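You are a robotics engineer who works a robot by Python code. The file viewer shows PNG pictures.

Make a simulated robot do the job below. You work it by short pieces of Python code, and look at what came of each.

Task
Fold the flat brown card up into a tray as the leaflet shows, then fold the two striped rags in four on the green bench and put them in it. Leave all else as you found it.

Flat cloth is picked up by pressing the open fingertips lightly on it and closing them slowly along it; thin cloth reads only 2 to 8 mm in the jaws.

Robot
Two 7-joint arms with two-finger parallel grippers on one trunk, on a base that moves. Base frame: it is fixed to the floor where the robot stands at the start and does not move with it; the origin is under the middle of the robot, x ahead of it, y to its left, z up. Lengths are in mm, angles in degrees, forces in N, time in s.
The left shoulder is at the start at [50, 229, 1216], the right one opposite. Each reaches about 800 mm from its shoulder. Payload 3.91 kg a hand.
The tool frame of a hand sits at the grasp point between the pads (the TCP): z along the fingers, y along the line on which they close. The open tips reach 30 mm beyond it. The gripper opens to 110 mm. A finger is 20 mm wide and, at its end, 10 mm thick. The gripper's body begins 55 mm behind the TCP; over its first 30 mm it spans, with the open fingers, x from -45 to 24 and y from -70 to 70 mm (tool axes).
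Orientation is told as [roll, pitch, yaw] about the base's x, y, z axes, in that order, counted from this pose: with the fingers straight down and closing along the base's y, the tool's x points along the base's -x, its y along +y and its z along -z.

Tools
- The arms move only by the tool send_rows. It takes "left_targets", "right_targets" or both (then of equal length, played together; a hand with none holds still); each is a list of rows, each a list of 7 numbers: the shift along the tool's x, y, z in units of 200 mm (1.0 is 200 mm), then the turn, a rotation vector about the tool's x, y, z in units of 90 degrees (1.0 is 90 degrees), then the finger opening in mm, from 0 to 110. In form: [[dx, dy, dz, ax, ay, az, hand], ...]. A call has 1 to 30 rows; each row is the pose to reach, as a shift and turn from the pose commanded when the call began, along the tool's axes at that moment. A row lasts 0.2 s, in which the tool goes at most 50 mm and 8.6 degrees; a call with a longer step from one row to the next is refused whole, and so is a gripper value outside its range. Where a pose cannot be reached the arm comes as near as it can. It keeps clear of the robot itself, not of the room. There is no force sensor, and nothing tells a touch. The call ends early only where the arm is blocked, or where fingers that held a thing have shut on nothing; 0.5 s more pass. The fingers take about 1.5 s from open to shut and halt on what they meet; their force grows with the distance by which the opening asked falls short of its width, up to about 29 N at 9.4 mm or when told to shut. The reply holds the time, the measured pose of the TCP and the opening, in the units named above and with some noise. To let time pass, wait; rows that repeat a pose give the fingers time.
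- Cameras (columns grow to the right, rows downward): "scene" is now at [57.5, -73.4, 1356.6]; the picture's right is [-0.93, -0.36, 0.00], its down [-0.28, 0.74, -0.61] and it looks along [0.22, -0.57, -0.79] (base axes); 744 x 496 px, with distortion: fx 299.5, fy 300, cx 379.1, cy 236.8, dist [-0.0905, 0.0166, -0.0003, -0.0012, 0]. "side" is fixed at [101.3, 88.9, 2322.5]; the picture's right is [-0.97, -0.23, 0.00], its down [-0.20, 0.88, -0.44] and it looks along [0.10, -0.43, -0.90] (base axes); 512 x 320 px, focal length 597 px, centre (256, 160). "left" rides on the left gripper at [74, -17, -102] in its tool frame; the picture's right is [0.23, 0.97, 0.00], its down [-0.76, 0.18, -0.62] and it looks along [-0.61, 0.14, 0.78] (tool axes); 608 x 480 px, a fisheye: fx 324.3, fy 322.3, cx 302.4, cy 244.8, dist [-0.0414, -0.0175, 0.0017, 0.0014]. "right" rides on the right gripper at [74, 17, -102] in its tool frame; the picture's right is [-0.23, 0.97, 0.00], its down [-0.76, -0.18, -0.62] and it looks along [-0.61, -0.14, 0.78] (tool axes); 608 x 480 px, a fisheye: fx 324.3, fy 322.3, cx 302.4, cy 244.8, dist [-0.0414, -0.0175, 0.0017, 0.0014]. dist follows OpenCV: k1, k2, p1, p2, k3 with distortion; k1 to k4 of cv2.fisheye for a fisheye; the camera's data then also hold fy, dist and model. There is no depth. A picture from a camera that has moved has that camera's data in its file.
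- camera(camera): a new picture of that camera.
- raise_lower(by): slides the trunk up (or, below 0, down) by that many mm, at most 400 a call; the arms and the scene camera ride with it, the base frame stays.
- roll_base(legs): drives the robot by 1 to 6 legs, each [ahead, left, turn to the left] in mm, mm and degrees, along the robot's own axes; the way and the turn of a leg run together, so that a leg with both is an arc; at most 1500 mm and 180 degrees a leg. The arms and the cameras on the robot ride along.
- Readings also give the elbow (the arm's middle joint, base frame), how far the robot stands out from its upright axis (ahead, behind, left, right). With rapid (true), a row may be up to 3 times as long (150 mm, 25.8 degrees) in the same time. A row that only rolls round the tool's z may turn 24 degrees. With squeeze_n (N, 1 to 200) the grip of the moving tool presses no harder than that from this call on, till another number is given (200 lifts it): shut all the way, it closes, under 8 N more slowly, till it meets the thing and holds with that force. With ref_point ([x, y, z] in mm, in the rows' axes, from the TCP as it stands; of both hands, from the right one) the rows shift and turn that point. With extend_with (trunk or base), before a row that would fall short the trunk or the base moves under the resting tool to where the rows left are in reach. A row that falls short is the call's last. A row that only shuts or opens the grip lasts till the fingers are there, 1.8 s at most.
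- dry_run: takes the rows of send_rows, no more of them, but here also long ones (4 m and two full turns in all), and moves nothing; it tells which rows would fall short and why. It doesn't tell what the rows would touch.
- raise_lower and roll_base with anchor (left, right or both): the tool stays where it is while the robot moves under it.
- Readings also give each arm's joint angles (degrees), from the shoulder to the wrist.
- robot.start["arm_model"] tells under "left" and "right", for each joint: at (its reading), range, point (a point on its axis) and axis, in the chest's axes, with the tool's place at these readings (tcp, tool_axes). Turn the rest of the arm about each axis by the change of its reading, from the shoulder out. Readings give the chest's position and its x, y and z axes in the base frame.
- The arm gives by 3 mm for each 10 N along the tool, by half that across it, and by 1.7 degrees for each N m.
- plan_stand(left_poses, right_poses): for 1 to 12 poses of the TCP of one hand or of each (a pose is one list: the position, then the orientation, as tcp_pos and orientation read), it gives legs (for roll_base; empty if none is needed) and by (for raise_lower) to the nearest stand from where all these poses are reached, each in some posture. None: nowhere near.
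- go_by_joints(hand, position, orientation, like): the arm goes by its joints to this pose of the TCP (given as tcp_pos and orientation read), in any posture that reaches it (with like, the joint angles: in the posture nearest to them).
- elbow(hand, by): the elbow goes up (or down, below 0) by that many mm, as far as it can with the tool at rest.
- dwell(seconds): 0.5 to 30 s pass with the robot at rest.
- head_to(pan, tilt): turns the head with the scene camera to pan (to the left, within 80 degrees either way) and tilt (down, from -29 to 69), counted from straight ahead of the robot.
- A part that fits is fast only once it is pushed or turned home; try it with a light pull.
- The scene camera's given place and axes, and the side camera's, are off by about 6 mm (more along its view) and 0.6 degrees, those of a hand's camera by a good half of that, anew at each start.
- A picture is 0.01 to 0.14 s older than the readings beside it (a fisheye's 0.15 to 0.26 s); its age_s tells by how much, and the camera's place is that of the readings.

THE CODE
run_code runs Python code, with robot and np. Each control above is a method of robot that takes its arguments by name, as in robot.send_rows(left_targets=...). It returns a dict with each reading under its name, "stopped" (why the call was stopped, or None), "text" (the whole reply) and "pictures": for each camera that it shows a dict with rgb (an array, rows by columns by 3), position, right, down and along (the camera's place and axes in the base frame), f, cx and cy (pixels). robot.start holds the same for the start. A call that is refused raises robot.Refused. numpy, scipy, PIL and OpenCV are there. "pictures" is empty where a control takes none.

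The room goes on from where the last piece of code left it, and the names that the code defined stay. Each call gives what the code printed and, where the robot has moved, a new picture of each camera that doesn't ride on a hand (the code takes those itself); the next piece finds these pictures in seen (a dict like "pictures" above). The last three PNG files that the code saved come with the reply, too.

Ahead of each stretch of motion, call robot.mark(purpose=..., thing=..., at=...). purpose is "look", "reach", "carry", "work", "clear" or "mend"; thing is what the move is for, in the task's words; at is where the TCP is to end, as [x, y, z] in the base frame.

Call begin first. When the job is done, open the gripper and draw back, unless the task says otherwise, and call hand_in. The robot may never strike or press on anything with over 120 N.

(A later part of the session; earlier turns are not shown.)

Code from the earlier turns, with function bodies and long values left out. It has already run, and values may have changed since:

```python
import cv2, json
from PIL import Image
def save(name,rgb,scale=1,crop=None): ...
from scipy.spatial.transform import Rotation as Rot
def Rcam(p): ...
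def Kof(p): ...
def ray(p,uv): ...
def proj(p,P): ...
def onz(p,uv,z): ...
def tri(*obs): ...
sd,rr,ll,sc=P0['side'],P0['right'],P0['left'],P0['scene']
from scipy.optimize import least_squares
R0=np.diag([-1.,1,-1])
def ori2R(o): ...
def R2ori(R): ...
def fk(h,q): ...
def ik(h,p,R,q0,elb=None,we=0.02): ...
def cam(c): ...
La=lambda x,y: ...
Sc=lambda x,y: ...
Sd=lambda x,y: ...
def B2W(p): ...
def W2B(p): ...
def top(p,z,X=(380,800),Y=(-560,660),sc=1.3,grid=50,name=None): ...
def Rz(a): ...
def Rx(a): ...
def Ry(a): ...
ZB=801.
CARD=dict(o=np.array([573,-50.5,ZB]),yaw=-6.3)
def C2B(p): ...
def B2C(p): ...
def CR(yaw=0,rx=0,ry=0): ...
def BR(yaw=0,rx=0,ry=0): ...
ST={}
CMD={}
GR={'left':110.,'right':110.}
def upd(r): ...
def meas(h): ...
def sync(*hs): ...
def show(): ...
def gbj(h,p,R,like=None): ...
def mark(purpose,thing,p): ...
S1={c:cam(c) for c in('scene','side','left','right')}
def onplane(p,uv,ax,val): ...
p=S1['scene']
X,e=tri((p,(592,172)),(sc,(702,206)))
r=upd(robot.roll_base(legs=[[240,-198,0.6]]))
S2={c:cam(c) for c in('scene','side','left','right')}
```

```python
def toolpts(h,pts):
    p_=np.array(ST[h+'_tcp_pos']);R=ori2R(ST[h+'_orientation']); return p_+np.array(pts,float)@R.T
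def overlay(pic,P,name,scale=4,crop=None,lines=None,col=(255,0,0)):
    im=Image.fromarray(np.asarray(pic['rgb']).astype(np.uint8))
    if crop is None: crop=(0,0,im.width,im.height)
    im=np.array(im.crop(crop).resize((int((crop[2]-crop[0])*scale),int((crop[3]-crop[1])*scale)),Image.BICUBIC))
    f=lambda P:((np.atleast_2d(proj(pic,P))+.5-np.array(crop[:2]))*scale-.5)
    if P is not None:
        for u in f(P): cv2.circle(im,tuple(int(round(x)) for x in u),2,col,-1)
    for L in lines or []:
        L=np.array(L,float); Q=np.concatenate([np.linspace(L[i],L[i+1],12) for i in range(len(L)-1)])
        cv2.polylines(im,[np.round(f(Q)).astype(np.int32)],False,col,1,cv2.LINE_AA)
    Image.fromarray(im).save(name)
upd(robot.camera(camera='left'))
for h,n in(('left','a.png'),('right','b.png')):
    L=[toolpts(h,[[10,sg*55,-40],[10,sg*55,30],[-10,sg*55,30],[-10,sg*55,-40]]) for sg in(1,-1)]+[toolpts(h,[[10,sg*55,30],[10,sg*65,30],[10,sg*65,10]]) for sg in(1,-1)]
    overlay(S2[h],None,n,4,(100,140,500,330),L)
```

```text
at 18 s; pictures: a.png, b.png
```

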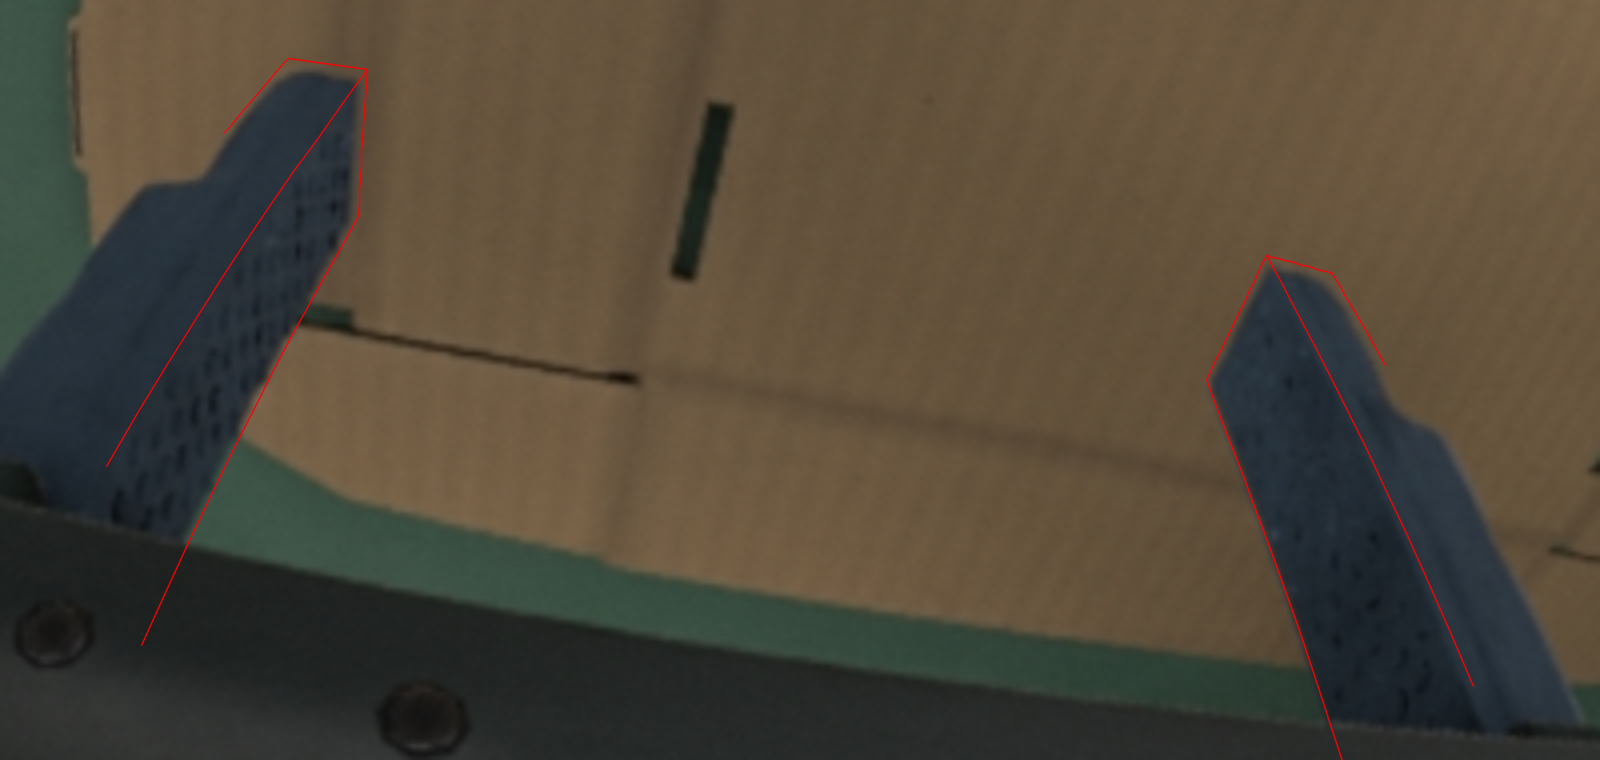

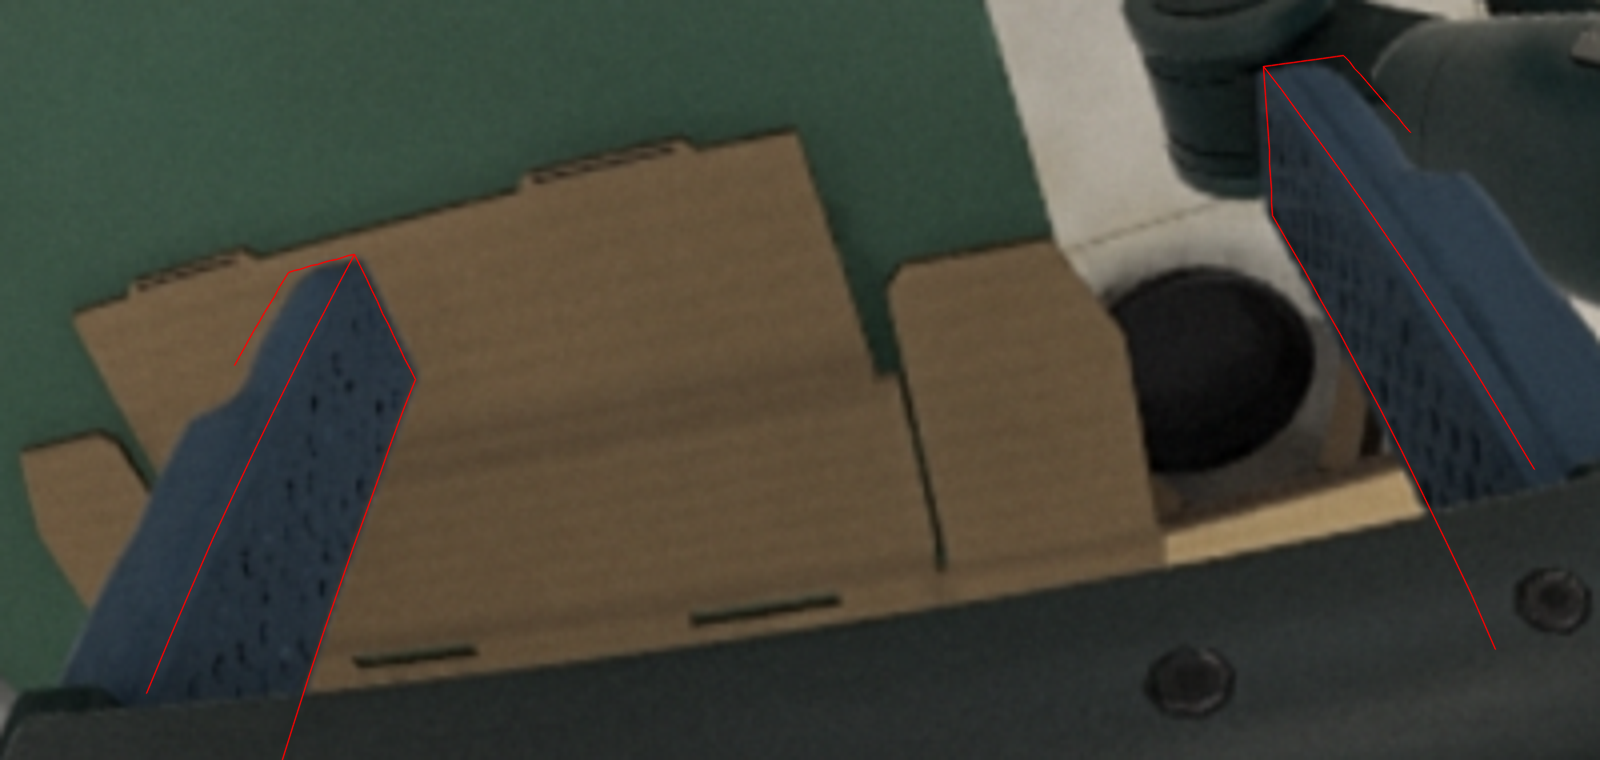

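```python
from scipy.spatial.transform import Slerp
def W(p=None,R=None,g=None,v=40,n=None,w=8.): return dict(p=p,R=R,g=g,v=v,n=n,w=w)
def expand(h,wps):
    p0,R0_=CMD[h]; g0=GR[h]; out=[]
    for w in wps:
        p=p0 if w['p'] is None else np.array(w['p'],float); R=R0_ if w['R'] is None else w['R']; g=g0 if w['g'] is None else w['g']
        rv=Rot.from_matrix(R0_.T@R).as_rotvec()
        n=max(1,int(np.ceil(np.linalg.norm(p-p0)/w['v']-1e-6)),int(np.ceil(np.degrees(np.linalg.norm(rv))/w['w']-1e-6)))
        if w['n']: n=max(n,w['n'])
        for i in range(1,n+1): out.append((p0+(p-p0)*i/n,R0_@Rot.from_rotvec(rv*i/n).as_matrix(),g))
        p0,R0_,g0=p,R,g
    return out
def rows_of(h,seq):
    p0,R=CMD[h]
    return [[*map(float,R.T@(p-p0)/200),*map(float,Rot.from_matrix(R.T@RR).as_rotvec(degrees=True)/90),float(g)] for p,RR,g in seq]
def move(left=None,right=None,dry=False,quiet=False,**kw):
    seq={h:expand(h,w) for h,w in(('left',left),('right',right)) if w}
    N=max(len(q) for q in seq.values())
    for h in seq: seq[h]+= [seq[h][-1]]*(N-len(seq[h]))
    if dry:
        idx=np.unique(np.linspace(0,N-1,min(N,30)).round().astype(int))
        r=robot.dry_run(**{h+'_targets':rows_of(h,[q[i] for i in idx]) for h,q in seq.items()}); print(N,'rows;',r['text']); return r
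    for i in range(0,N,30):
        r=upd(robot.send_rows(**{h+'_targets':rows_of(h,q[i:i+30]) for h,q in seq.items()},**kw))
        for h,q in seq.items():
            e=q[i:i+30][-1]; CMD[h]=(e[0],e[1]); GR[h]=e[2]
        if r['stopped']:
            print('STOPPED',r['text']); break
    if not quiet: show()
    return r
CARD['o']=np.array([572.5,-48.5,ZB])
pH=C2B([0,50,32]); mark("reach","flat brown card",pH)
r=move(left=[W(C2B([0,-40,72]),CR(0),80),W(C2B([0,40,55]),v=30),W(C2B([0,50,44]),v=12),W(C2B([0,50,33]),v=4)])
print(r['text'])
```

```text
l B [578.8   0.5 838.1] err [ 0.8 -0.7  4.1] rot [-0.2 -0.1 -0.2] ori [-0.2 -0.1 -6.5] g 79.8 elb [ 397.  241. 1031.] q [ 57.  49. -70. 109.  68. -91.  50.]
r B [ 453.7 -284.1  901.2] err [ 0.1 -0.4  0.2] rot [ 0.1 -0.   0. ] ori [-0.2 -0.2 84.1] g 110.0 elb [ 456. -577. 1022.] q [  63.   30.  -76.  130.   71. -104.   10.]
t 20.3 stopped None chest [ 158.3 -208.4 1145.9]
time_s: 20.3
left_tcp_pos: [83.0, -572.8, 838.1]
left_orientation: [-0.2, -0.1, -88.3]
left_grip_width: 79.8
left_joint angles: [56.6, 48.7, -70.3, 108.7, 67.9, -90.6, 49.7]
left_elbow: [295.0, -358.8, 1031.0]
right_tcp_pos: [-216.5, -489.6, 901.2]
right_orientation: [-0.2, -0.2, 2.3]
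right_grip_width: 110.0
right_joint angles: [62.6, 30.1, -75.9, 130.0, 71.1, -104.4, 10.1]
right_elbow: [-506.0, -534.0, 1022.1]
left joints allow a turn about the tool's z of: [220.0, -140.0]
trunk travel left (down, up): [-366.0, 137.0]
robot x, y, heading: [-180.0, -182.8, -82.1]
stands out: [460.0, 300.0, 520.0, 430.0]
chest position: [-183.7, -186.4, 1145.9]
chest axes: [[0.1391, -0.9903, 0.0009], [0.9903, 0.1391, 0.0001], [-0.0002, 0.0009, 1.0]]
head pan, tilt: [0.0, 48.0]
at 20 s; pictures: scene, side
```

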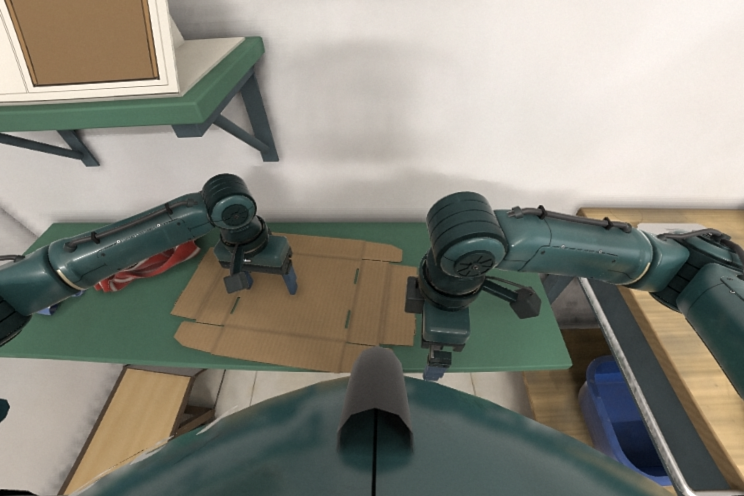

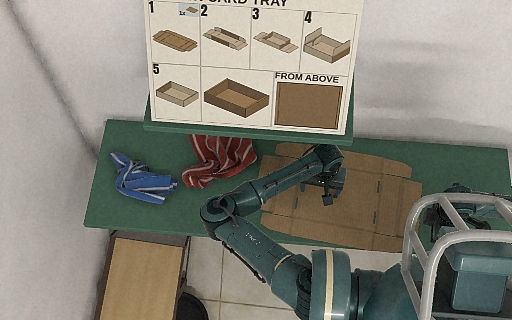

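```python
mark("carry","flat brown card",[553,-180,838])
r=move(left=[W([576,-8,834],BR(-6),v=10),W([555,-172,834],BR(-.3),v=24),W([553,-180,834],BR(0),v=8)],
       right=[W([436,-325,868],BR(90,ry=-3),70,n=8)])
S3={c:cam(c) for c in('scene','left','right')}
top(S3['left'],808,(380,760),(-490,30),2.6,name='a.png')
top(S3['right'],803,(380,760),(-490,30),2.6,name='b.png')
save('c.png',S3['right']['rgb'],2)
```

```text
l B [ 554.2 -179.9  837.5] err [1.2 0.1 3.5] rot [-0.3 -0.1 -0. ] ori [-0.3 -0.1  0. ] g 79.3 elb [468. 107. 996.] q [ 59.  20. -76. 102.  62. -98.  76.]
r B [ 436.1 -325.   868.1] err [ 0.1 -0.   0.1] rot [0.2 0.2 0. ] ori [-2.8 -0.2 90. ] g 69.9 elb [ 427. -625. 1030.] q [ 62.  41. -84. 137.  64. -97.   3.]
t 22.7 stopped None chest [ 158.5 -208.  1145.6]
at 23 s; pictures: scene, side, a.png, b.png, c.png
```

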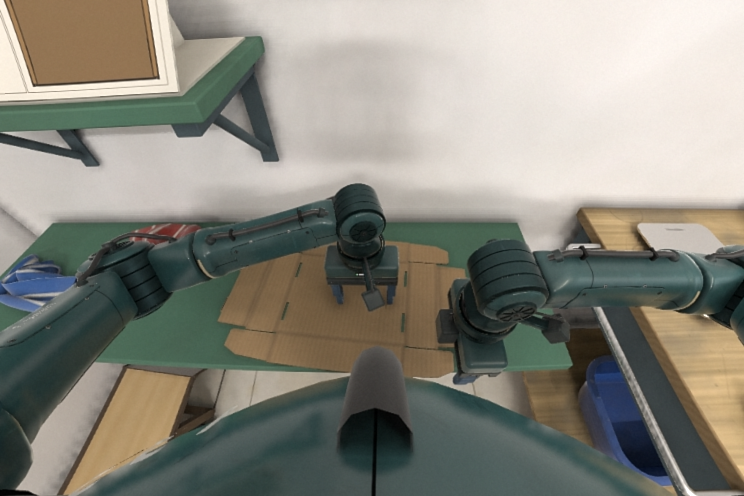

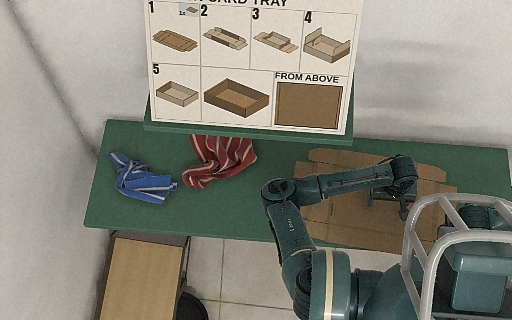

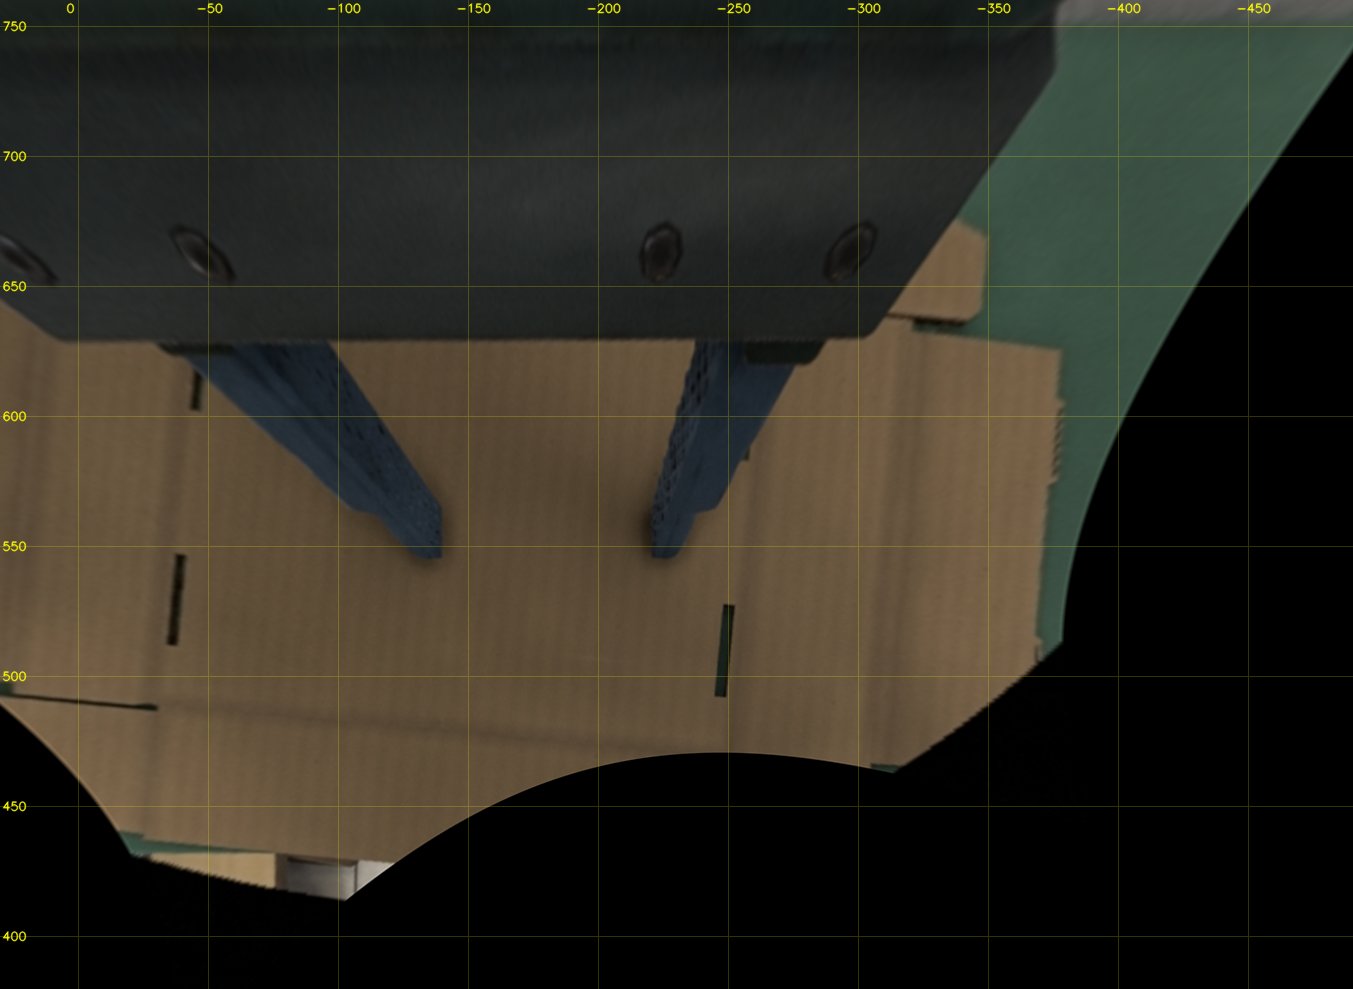

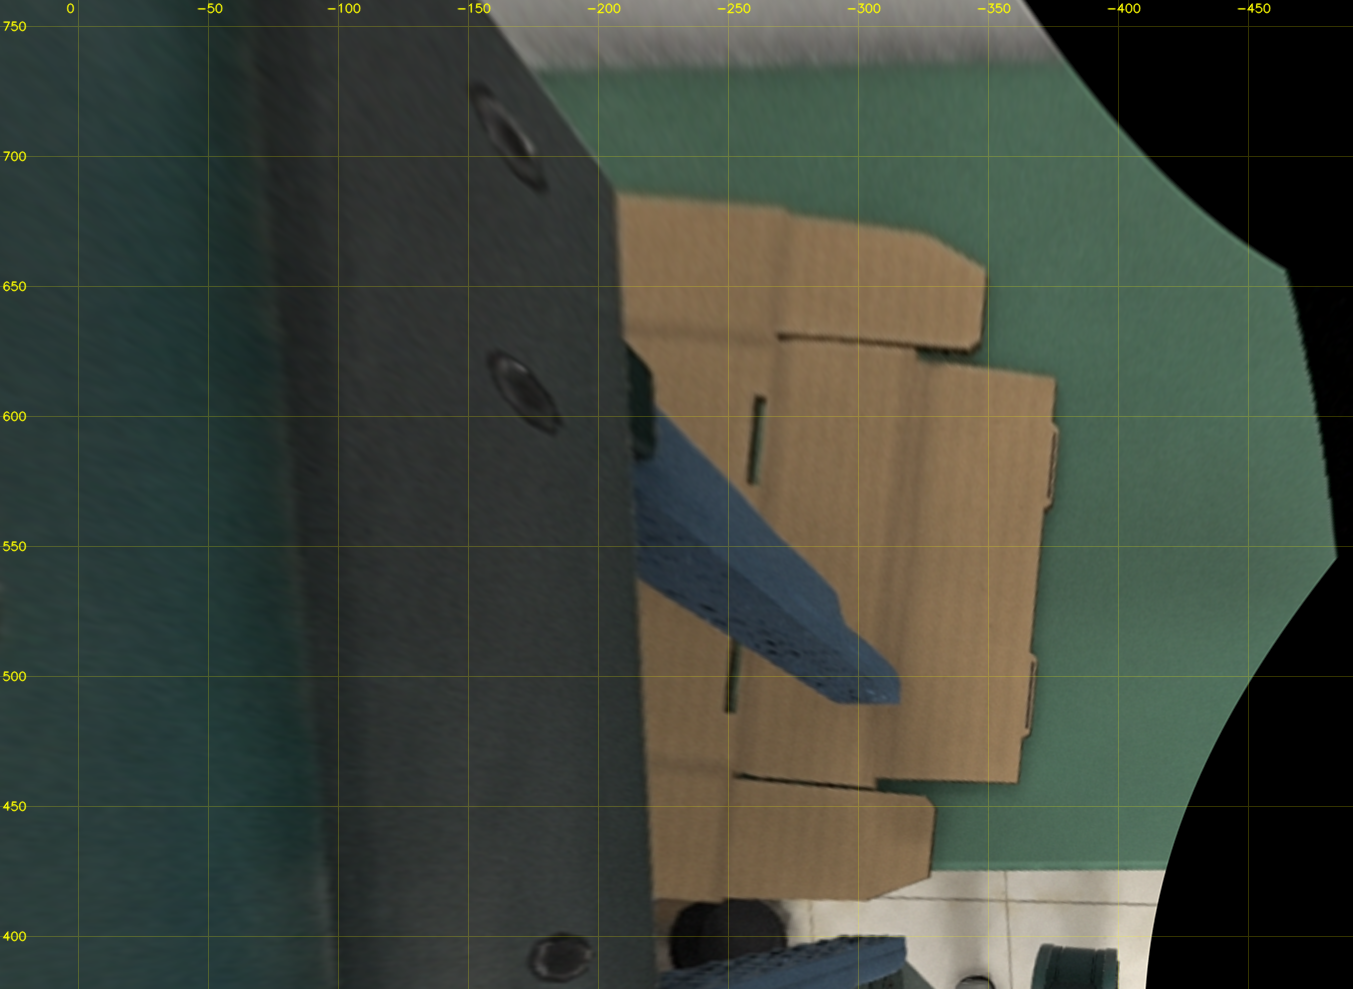

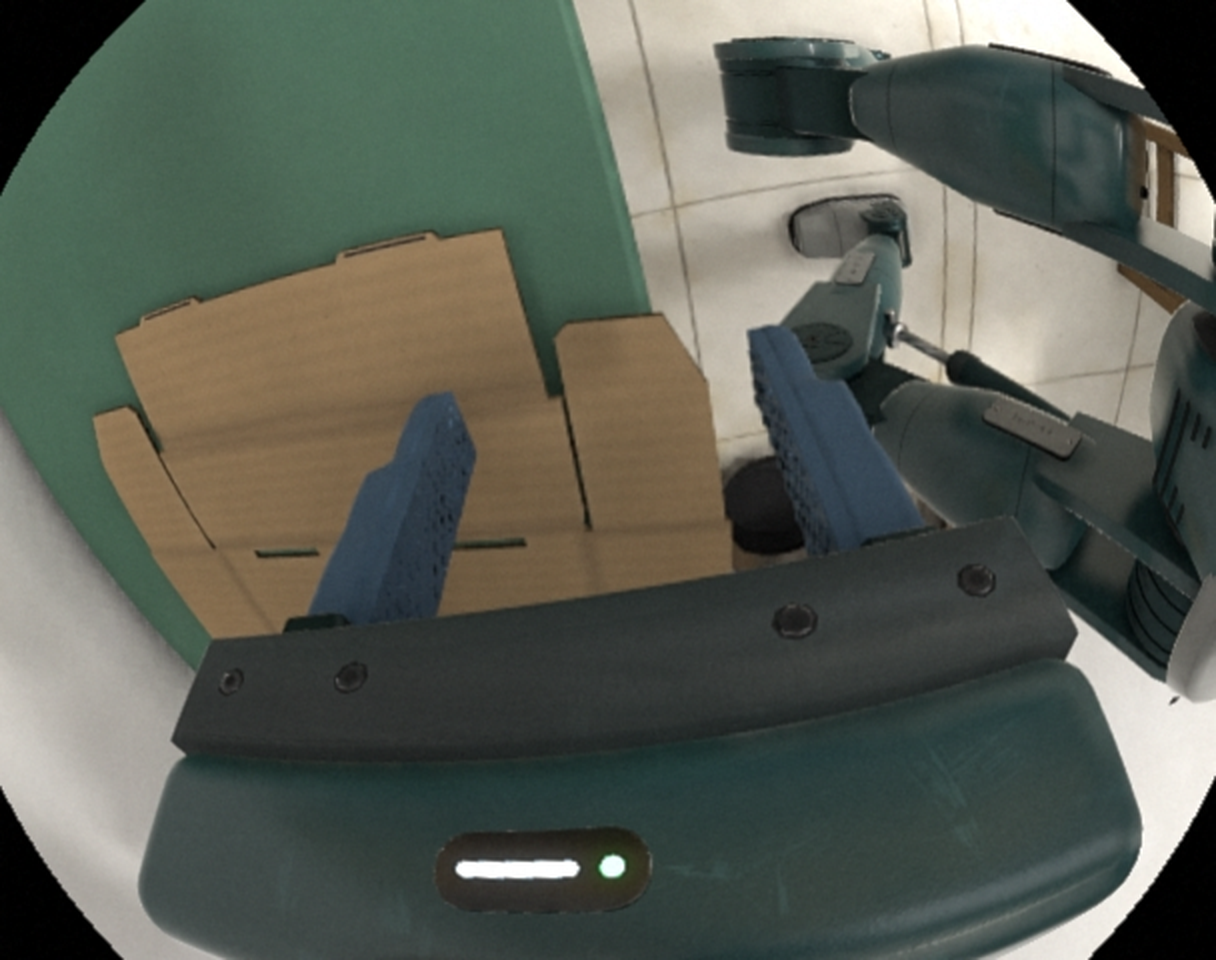

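```python
def rigid(src,dst):
    src=np.array(src,float);dst=np.array(dst,float);a=src-src.mean(0);b=dst-dst.mean(0)
    th=np.arctan2((a[:,0]*b[:,1]-a[:,1]*b[:,0]).sum(),(a*b).sum()); R=Rz(np.degrees(th))[:2,:2]
    t=dst.mean(0)-R@src.mean(0); return t,np.degrees(th),(b*(a@R.T)).sum()/(a*a).sum(),dst-(src@R.T+t)
def untop(px,X,Y,sc): return np.array([X[1]-px[1]/sc,Y[1]-px[0]/sc])
# S2 left picture, rectified at 803, carried over to 808
def rez(pic,xy,z0,z1):
    o=W2B(pic['position']); return o[:2]+(np.array(xy)-o[:2])*(o[2]-z1)/(o[2]-z0)
f=lambda x,y: rez(S2['left'],untop((x,y),(400,760),(-320,220),2.6),803,808)
sl=[f(399,578),f(426,336),f(962,640),f(990,396)]
t,th,scl,res=rigid([[-46,106],[46,106],[-46,-106],[46,-106]],sl); print(t,th,scl,res)
g=lambda x,y:(f(x,y)-t)@Rz(th)[:2,:2]
for n,px in dict(cutRF=(1014,286),cutLF=(431,222),cutLN=(378,689),farEdge=(800,125),farEdgeR=(1027,150),nearEdge=(364,821),earTipLF=(218,180),earchamf=(222,110),earchamf2=(288,88),innerLF=(127,211),tabR=(1314,390),tabR2=(1305,472),edgeR=(1293,550),cr1=(1137,550),cr2=(1158,550),crR=(989,550),crFar=(850,277),crNear=(700,722),earcrease=(1023,200)).items(): print(n,g(*px))
```

```text
[570.6 -49.7] -6.222213942348139 1.0017029996348492 [[ 0.3  0.4]
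 [-0.4  0.2]
 [ 0.  -0. ]
 [ 0.1 -0.5]]
cutRF [  88.1 -111. ]
cutLF [ 88.3 108.9]
cutLN [-88.  109.7]
farEdge [139.4 -24.7]
farEdgeR [ 139.3 -110.3]
nearEdge [-137.8  109.6]
earTipLF [ 95.3 190. ]
earchamf [121.5 191.4]
earchamf2 [132.4 167.7]
innerLF [ 80.  222.7]
tabR [  61.5 -227.1]
tabR2 [  30.6 -227.1]
edgeR [   1.  -225.8]
cr1 [  -5.3 -167.6]
cr2 [  -4.5 -175.4]
crR [ -11.3 -112.4]
crFar [ 84.8 -49.5]
crNear [-87.2 -11.7]
earcrease [ 120.5 -110.9]
at 23 s; pictures: none, as the robot has not moved
```

```python
def fitcard(pic,obs,sc=2,z=None,x0=(565,-148,803,-5),off=(0,0)):
    M=np.array([list(o[0])+[0]*(3-len(o[0])) for o in obs],float); U=np.array([o[1] for o in obs],float)/sc-.5+.5/sc+np.array(off)
    def f(x):
        P=M@Rz(x[3]).T+np.array([x[0],x[1],x[2] if z is None else z])
        return (proj(pic,B2W(P))-U).ravel()
    r=least_squares(f,np.array(x0,float)); print('fit',r.x,'res',r.fun.reshape(-1,2).round(1).tolist()); return r.x
xr=fitcard(S3['right'],[((-80,-224.5),(501,230)),((80,-224.5),(116,336)),((-88,-110),(589,528)),((88,-110),(214,546)),((121.5,-191),(94,414)),((-121.5,-191),(662,313)),((-132.4,-168),(707,380)),((63.5,-106),(255,554)),((28.5,-106),(318,552)),((-63.5,-106),(525,543))])
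def cardlines(pose,near=0,far=0,ears=(0,0,0,0),endL=(0,0,0),endR=(0,0,0)):
    # pose: x,y,z(top),yaw ; ears: NL,NR,FL,FR
    L=[[[-86.5,-112,0],[-86.5,112,0],[86.5,112,0],[86.5,-112,0],[-86.5,-112,0]]]
    for sb in(-1,1):
        for sa in(-1,1): L.append([[sb*28.5,sa*106,0],[sb*63.5,sa*106,0]])
    k=0
    for sb,th in((-1,near),(1,far)):
        t=np.radians(th); u=np.array([sb*np.cos(t),0,np.sin(t)]); n=np.array([-sb*np.sin(t),0,np.cos(t)]); o=np.array([sb*86.5,0,0]); a=np.array([0,1.,0])
        L.append([o-110*a,o-110*a+52*u,o+110*a+52*u,o+110*a])
        for sa in(1,-1):
            e=np.radians(ears[k]);k+=1; d=sa*a*np.cos(e)+n*np.sin(e); q=o+sa*110*a
            L.append([q+2*u,q+2*u+77*d,q+8*u+81*d,q+35*u+81*d,q+46*u+58*d,q+50*u])
    for sa,ang in((1,endL),(-1,endR)):
        q=np.array([0,sa*112.,0]); t=0; b=np.array([1.,0,0])
        for ln,an,w0,w1 in zip((55,8,49.5),ang,(87,83,83),(87,83,80)):
            t+=np.radians(an); q2=q+ln*np.array([0,sa*np.cos(t),np.sin(t)])
            L.append([q+w0*b,q2+w1*b,q2-w1*b,q-w0*b]); q=q2
    return [B2W(np.array(l,float)@Rz(pose[3]).T+np.array(pose[:3])) for l in L]
xl=np.array([565.2,-147.7,807.5,-5.3])
overlay(S3['right'],None,'a.png',2.5,None,cardlines(xr))
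overlay(S3['left'],None,'b.png',2.5,None,cardlines(xl))
```

```text
fit [ 562.4 -144.8  795.9   -5.6] res [[-0.8, -2.3], [0.3, -2.5], [-0.2, 1.0], [0.7, 1.4], [0.3, 1.1], [0.4, 1.5], [-1.1, 0.7], [0.9, -0.1], [0.0, -0.1], [0.3, -0.6]]
at 23 s; pictures: a.png, b.png
```

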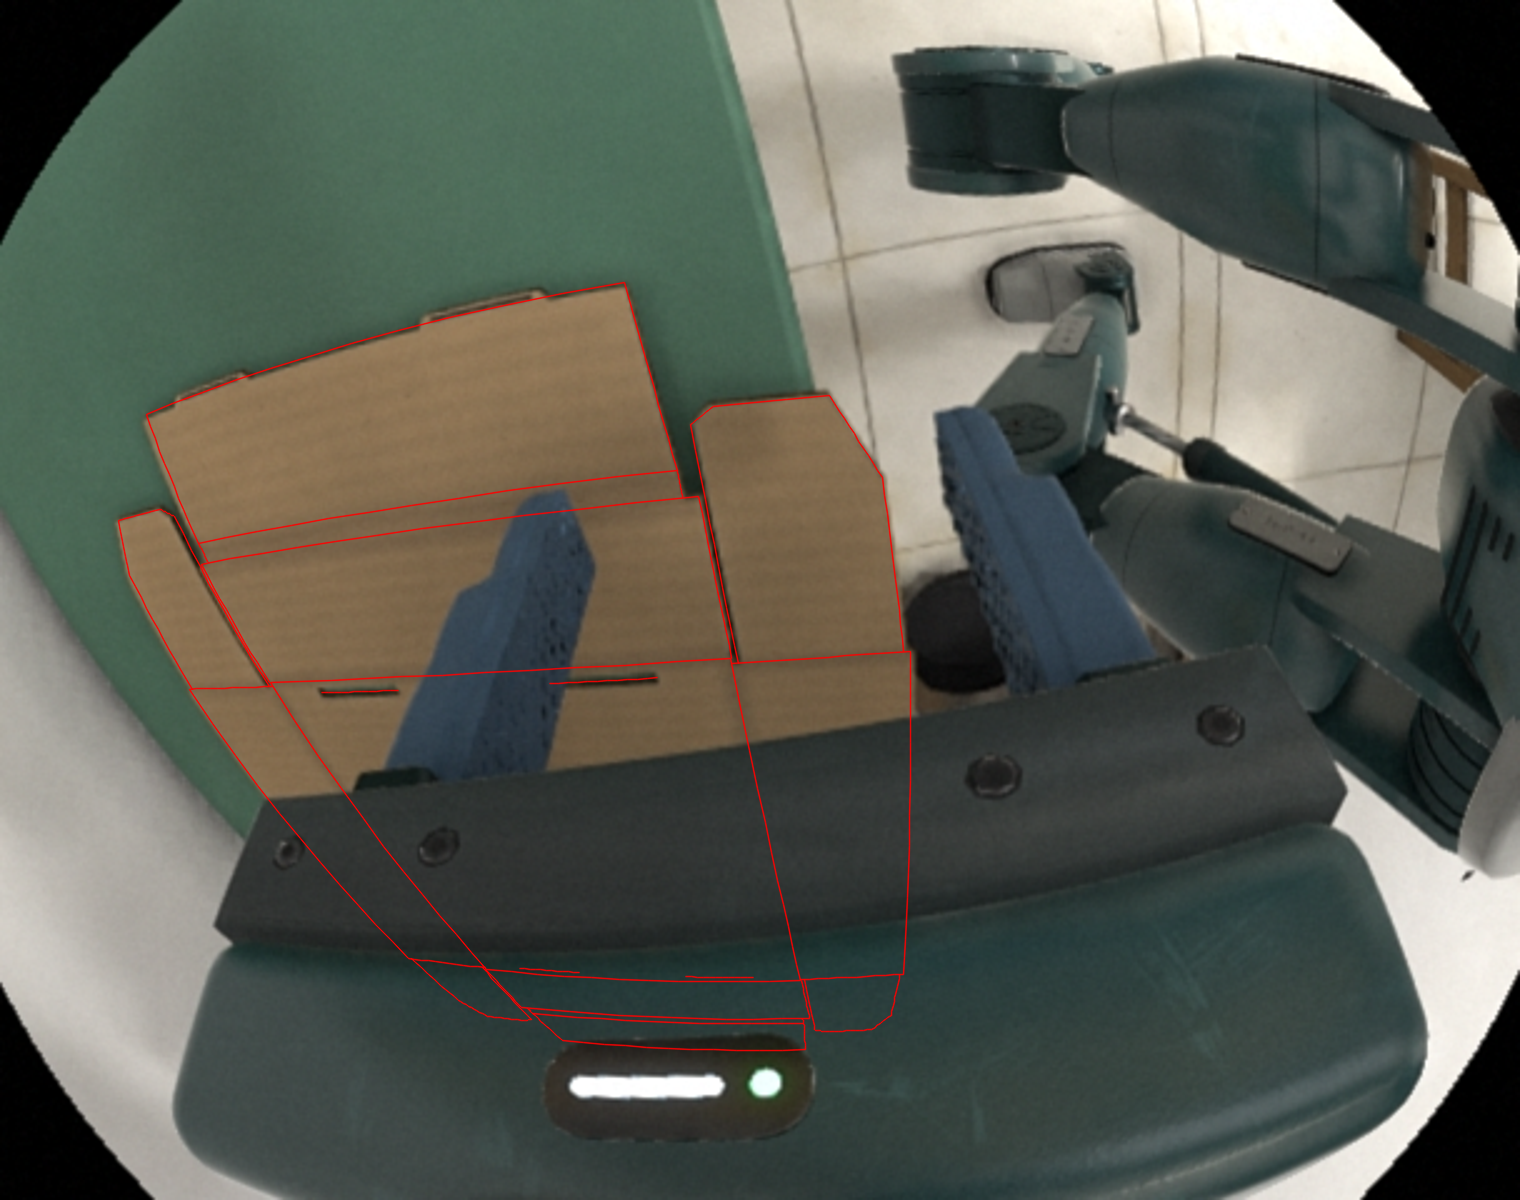

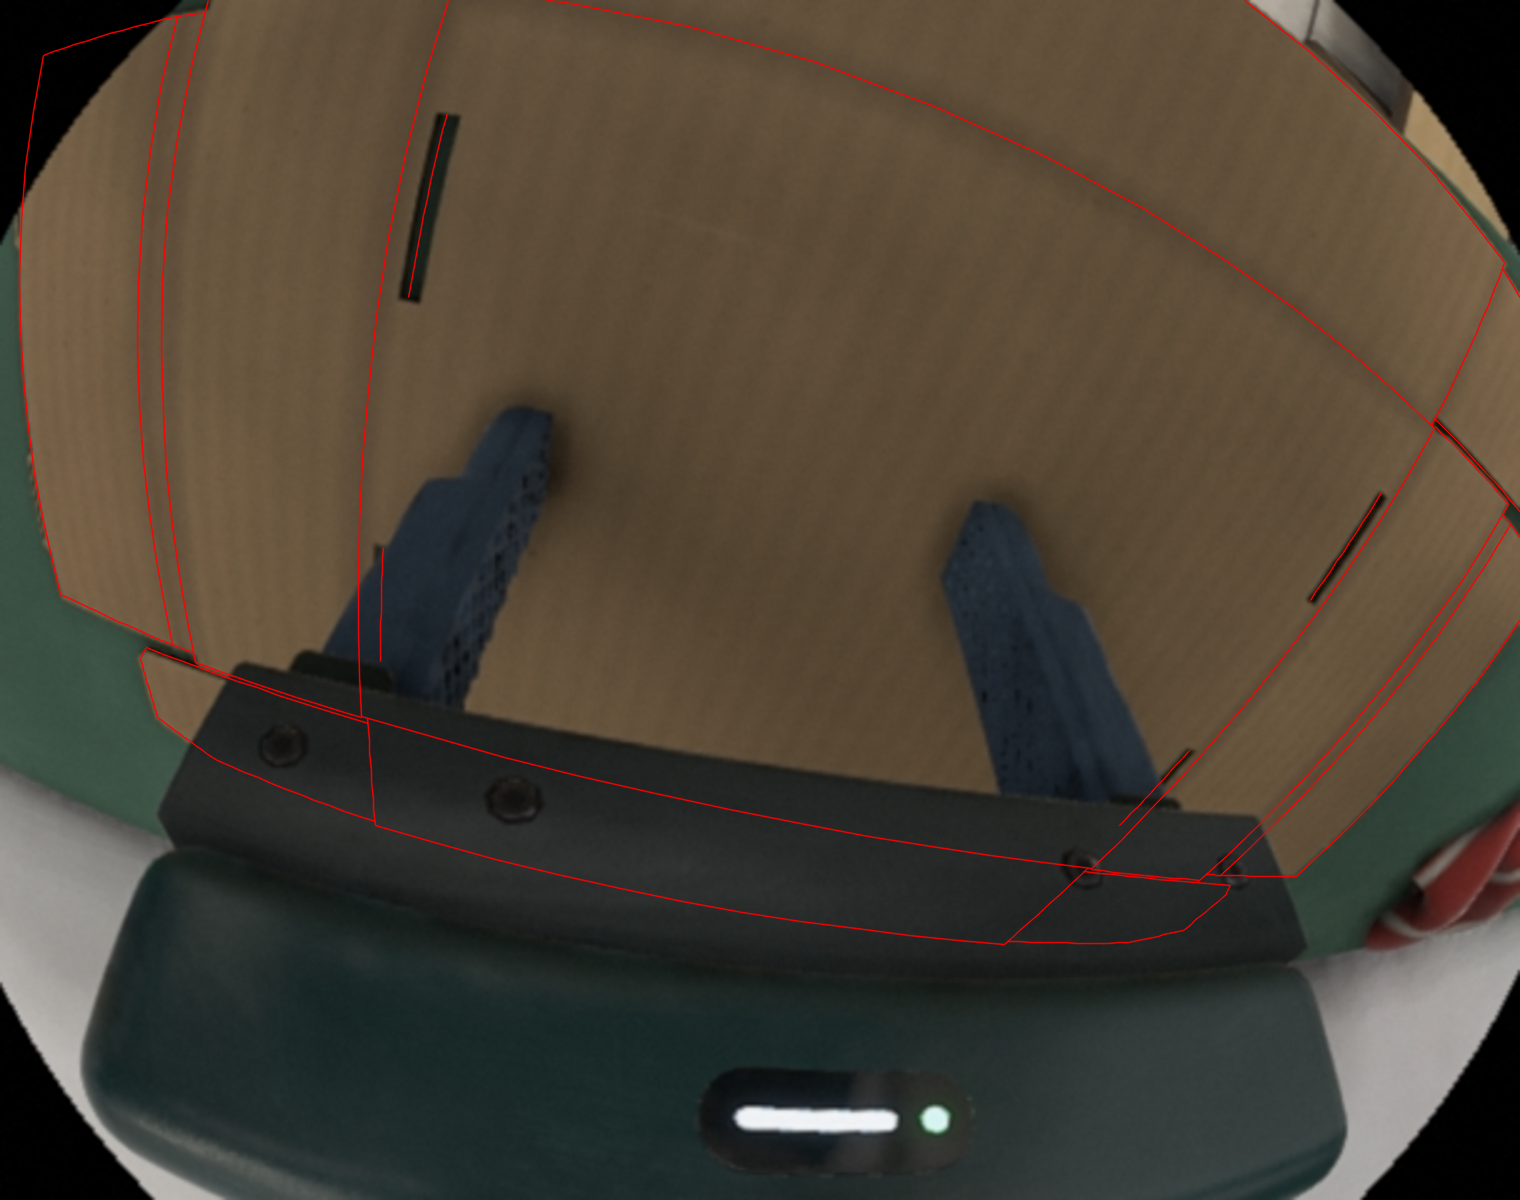

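```python
CP={'left':xl.copy(),'right':xr.copy()}
def CPt(h,p): c=CP[h]; return np.array(c[:3])+np.array(p,float)@Rz(c[3]).T
def CRt(h,yaw=0,rx=0,ry=0): return Rz(CP[h][3])@Rx(rx)@Ry(ry)@Rz(yaw)@R0
def toC(h,p): c=CP[h]; return (np.array(p,float)-np.array(c[:3]))@Rz(c[3])
def tipW(h,T,R,loc,g=None,**k):   # put the tool point loc at card point T
    return W(CPt(h,T)-R@np.array(loc,float),R,g,**k)
Rn=CRt('right',90,ry=-10); locN=[0,35,30]
mark("reach","flat brown card",CPt('left',[0,55,30]))
r=move(left=[W([555,-176,848]),W(CPt('left',[0,50,42]),CRt('left'),v=35),W(CPt('left',[0,55,33]),v=8),W(CPt('left',[0,55,23.5]),v=5)],
       right=[W(n=2),tipW('right',[-146,-90,14],Rn,locN,n=4),tipW('right',[-143,-88,-5],Rn,locN,v=10)])
S4={c:cam(c) for c in('left','right')}
overlay(S4['right'],None,'a.png',2.5,None,cardlines(CP['right']))
overlay(S4['left'],None,'b.png',2,None,cardlines(CP['left']))
```

```text
l B [570.9 -93.  837.8] err [ 0.6 -0.   6.8] rot [-0.4 -0.3 -0. ] ori [-0.4 -0.3 -5.3] g 79.6 elb [ 440.  178. 1009.] q [ 58.  34. -73. 107.  64. -95.  62.]
r B [ 440.7 -221.8  826.5] err [ 0.  -0.4 -0.1] rot [-0.2  0.1  0.2] ori [-9.9  0.2 84.6] g 69.9 elb [ 464. -512.  986.] q [  58.   18.  -91.  123.   49. -101.   18.]
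t 24.7 stopped None chest [ 158.1 -208.4 1145.9]
at 25 s; pictures: scene, side, a.png, b.png
```

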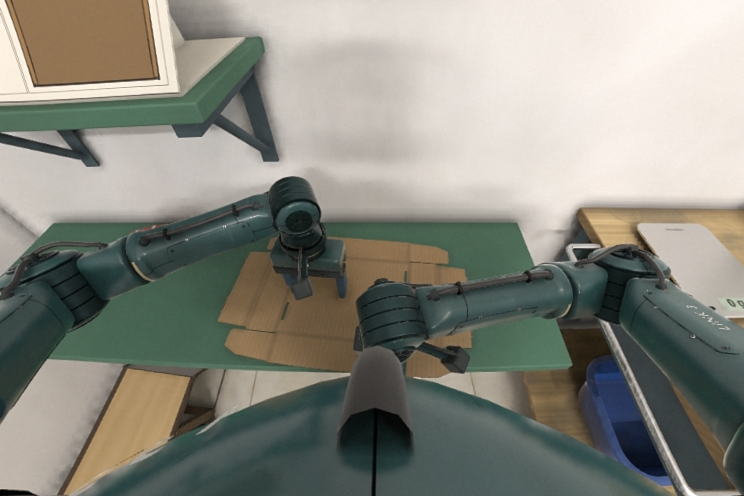

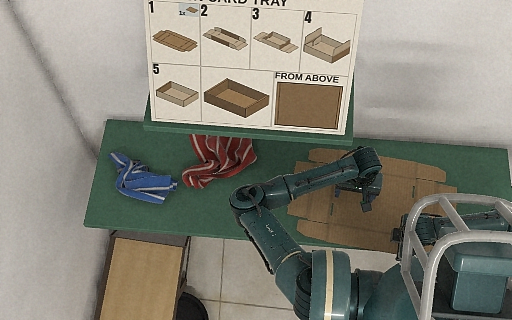

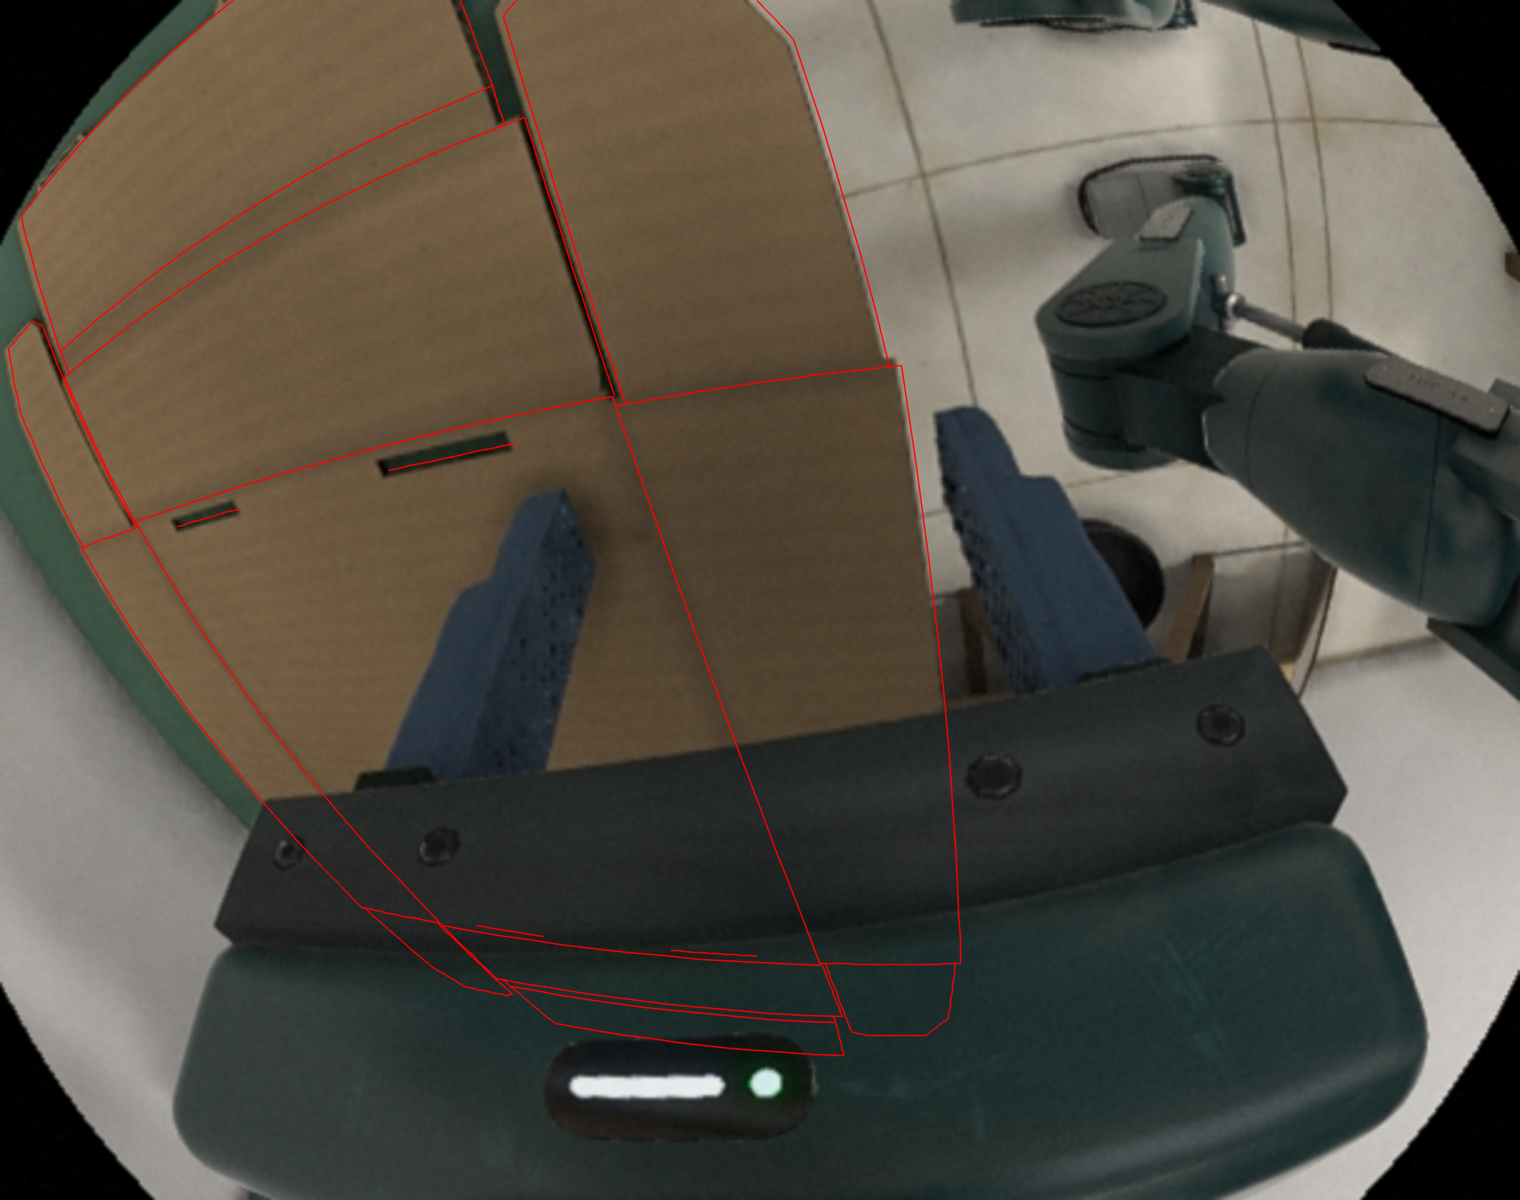

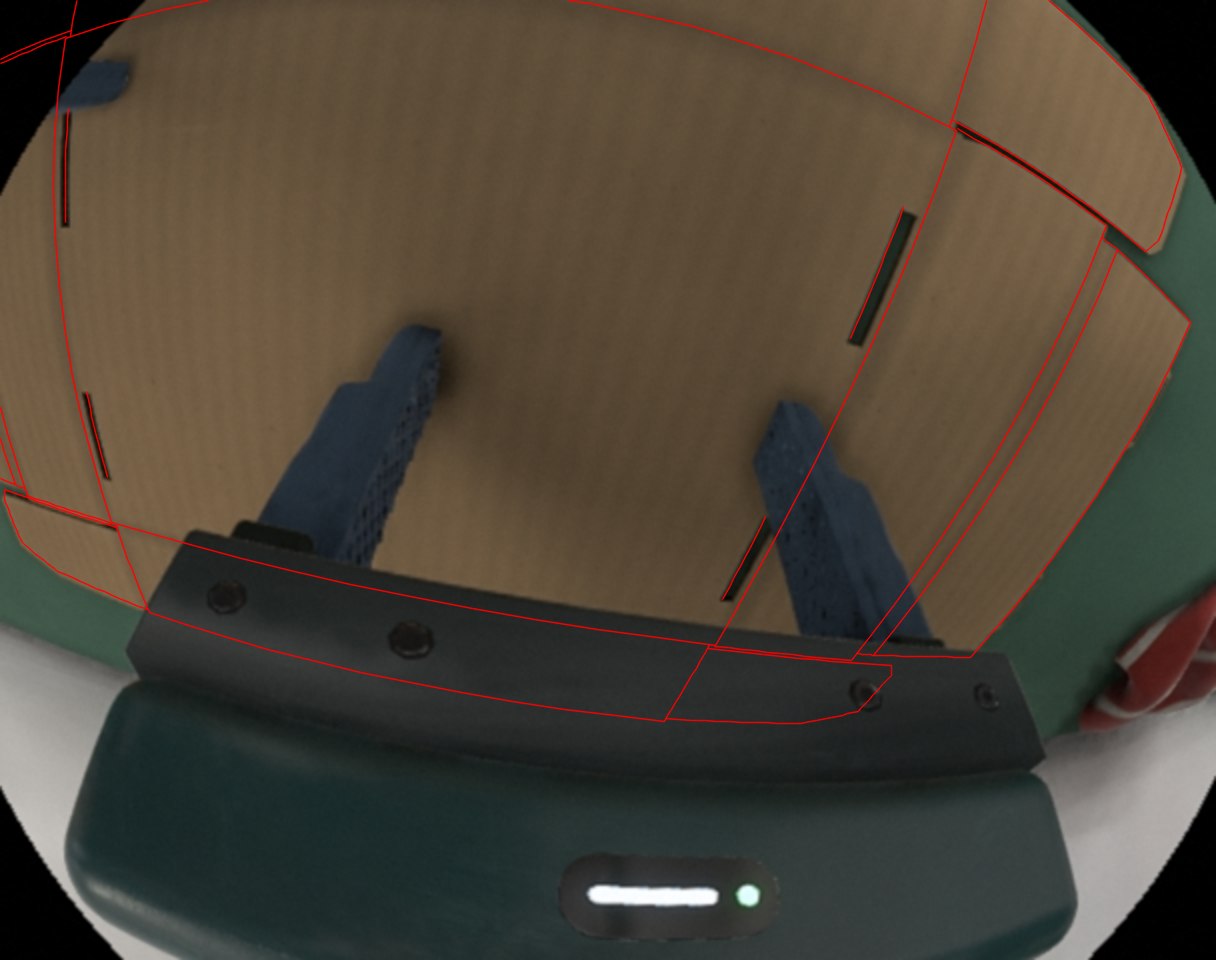

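```python
CP['right'][:2]+=[1.0,-1.0]
def wall_path(h,sb,a,R,loc,below,end,tilt,d0=2.,d1=3.):
    wps=[]; up=np.array([sb*np.sin(np.radians(tilt)),0,np.cos(np.radians(tilt))])
    for th in (0,4,10,18,27,37,48,59,70):
        t=np.radians(th); r_=52-(d0+(d1-d0)*th/70)
        E=np.array([sb*(86.5+r_*np.cos(t)),a,-1+r_*np.sin(t)])
        wps.append(tipW(h,E-below*up,R,loc,v=4 if th==0 else 15))
    for th in np.linspace(85,end,max(2,int((end-85)/12)+1)):
        wps.append(tipW(h,face(sb,a,th),R,loc,v=14))
    return wps
def face(sb,a,th,r_=42):
    t=np.radians(th); return np.array([sb*(86.5+r_*np.cos(t)+1.5*np.sin(t)),a,-1+r_*np.sin(t)-1.5*np.cos(t)])
mark("work","flat brown card: near long wall",CPt('right',[-45,-88,75]))
r=move(right=wall_path('right',-1,-88,Rn,locN,4,108,10))
S5={c:cam(c) for c in('left','right')}
overlay(S5['right'],None,'a.png',2.5,None,cardlines(CP['right'],near=108))
overlay(S5['left'],None,'b.png',2,None,cardlines(CP['left'],near=108))
```

```text
l B [573.6 -93.4 837.5] err [ 3.4 -0.4  6.5] rot [-0.4 -0.7  0.5] ori [-0.3 -0.7 -4.8] g 79.8 elb [ 441.  178. 1009.] q [ 58.  34. -73. 106.  64. -95.  63.]
r B [ 507.2 -228.8  872.5] err [-2.2  0.2  1.5] rot [0.3 0.7 0.3] ori [-9.3 -0.2 84.7] g 71.0 elb [ 480. -525. 1022.] q [  65.   20.  -83.  117.   59. -100.    8.]
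t 27.9 stopped None chest [ 158.  -208.4 1145.5]
at 28 s; pictures: scene, side, a.png, b.png
```

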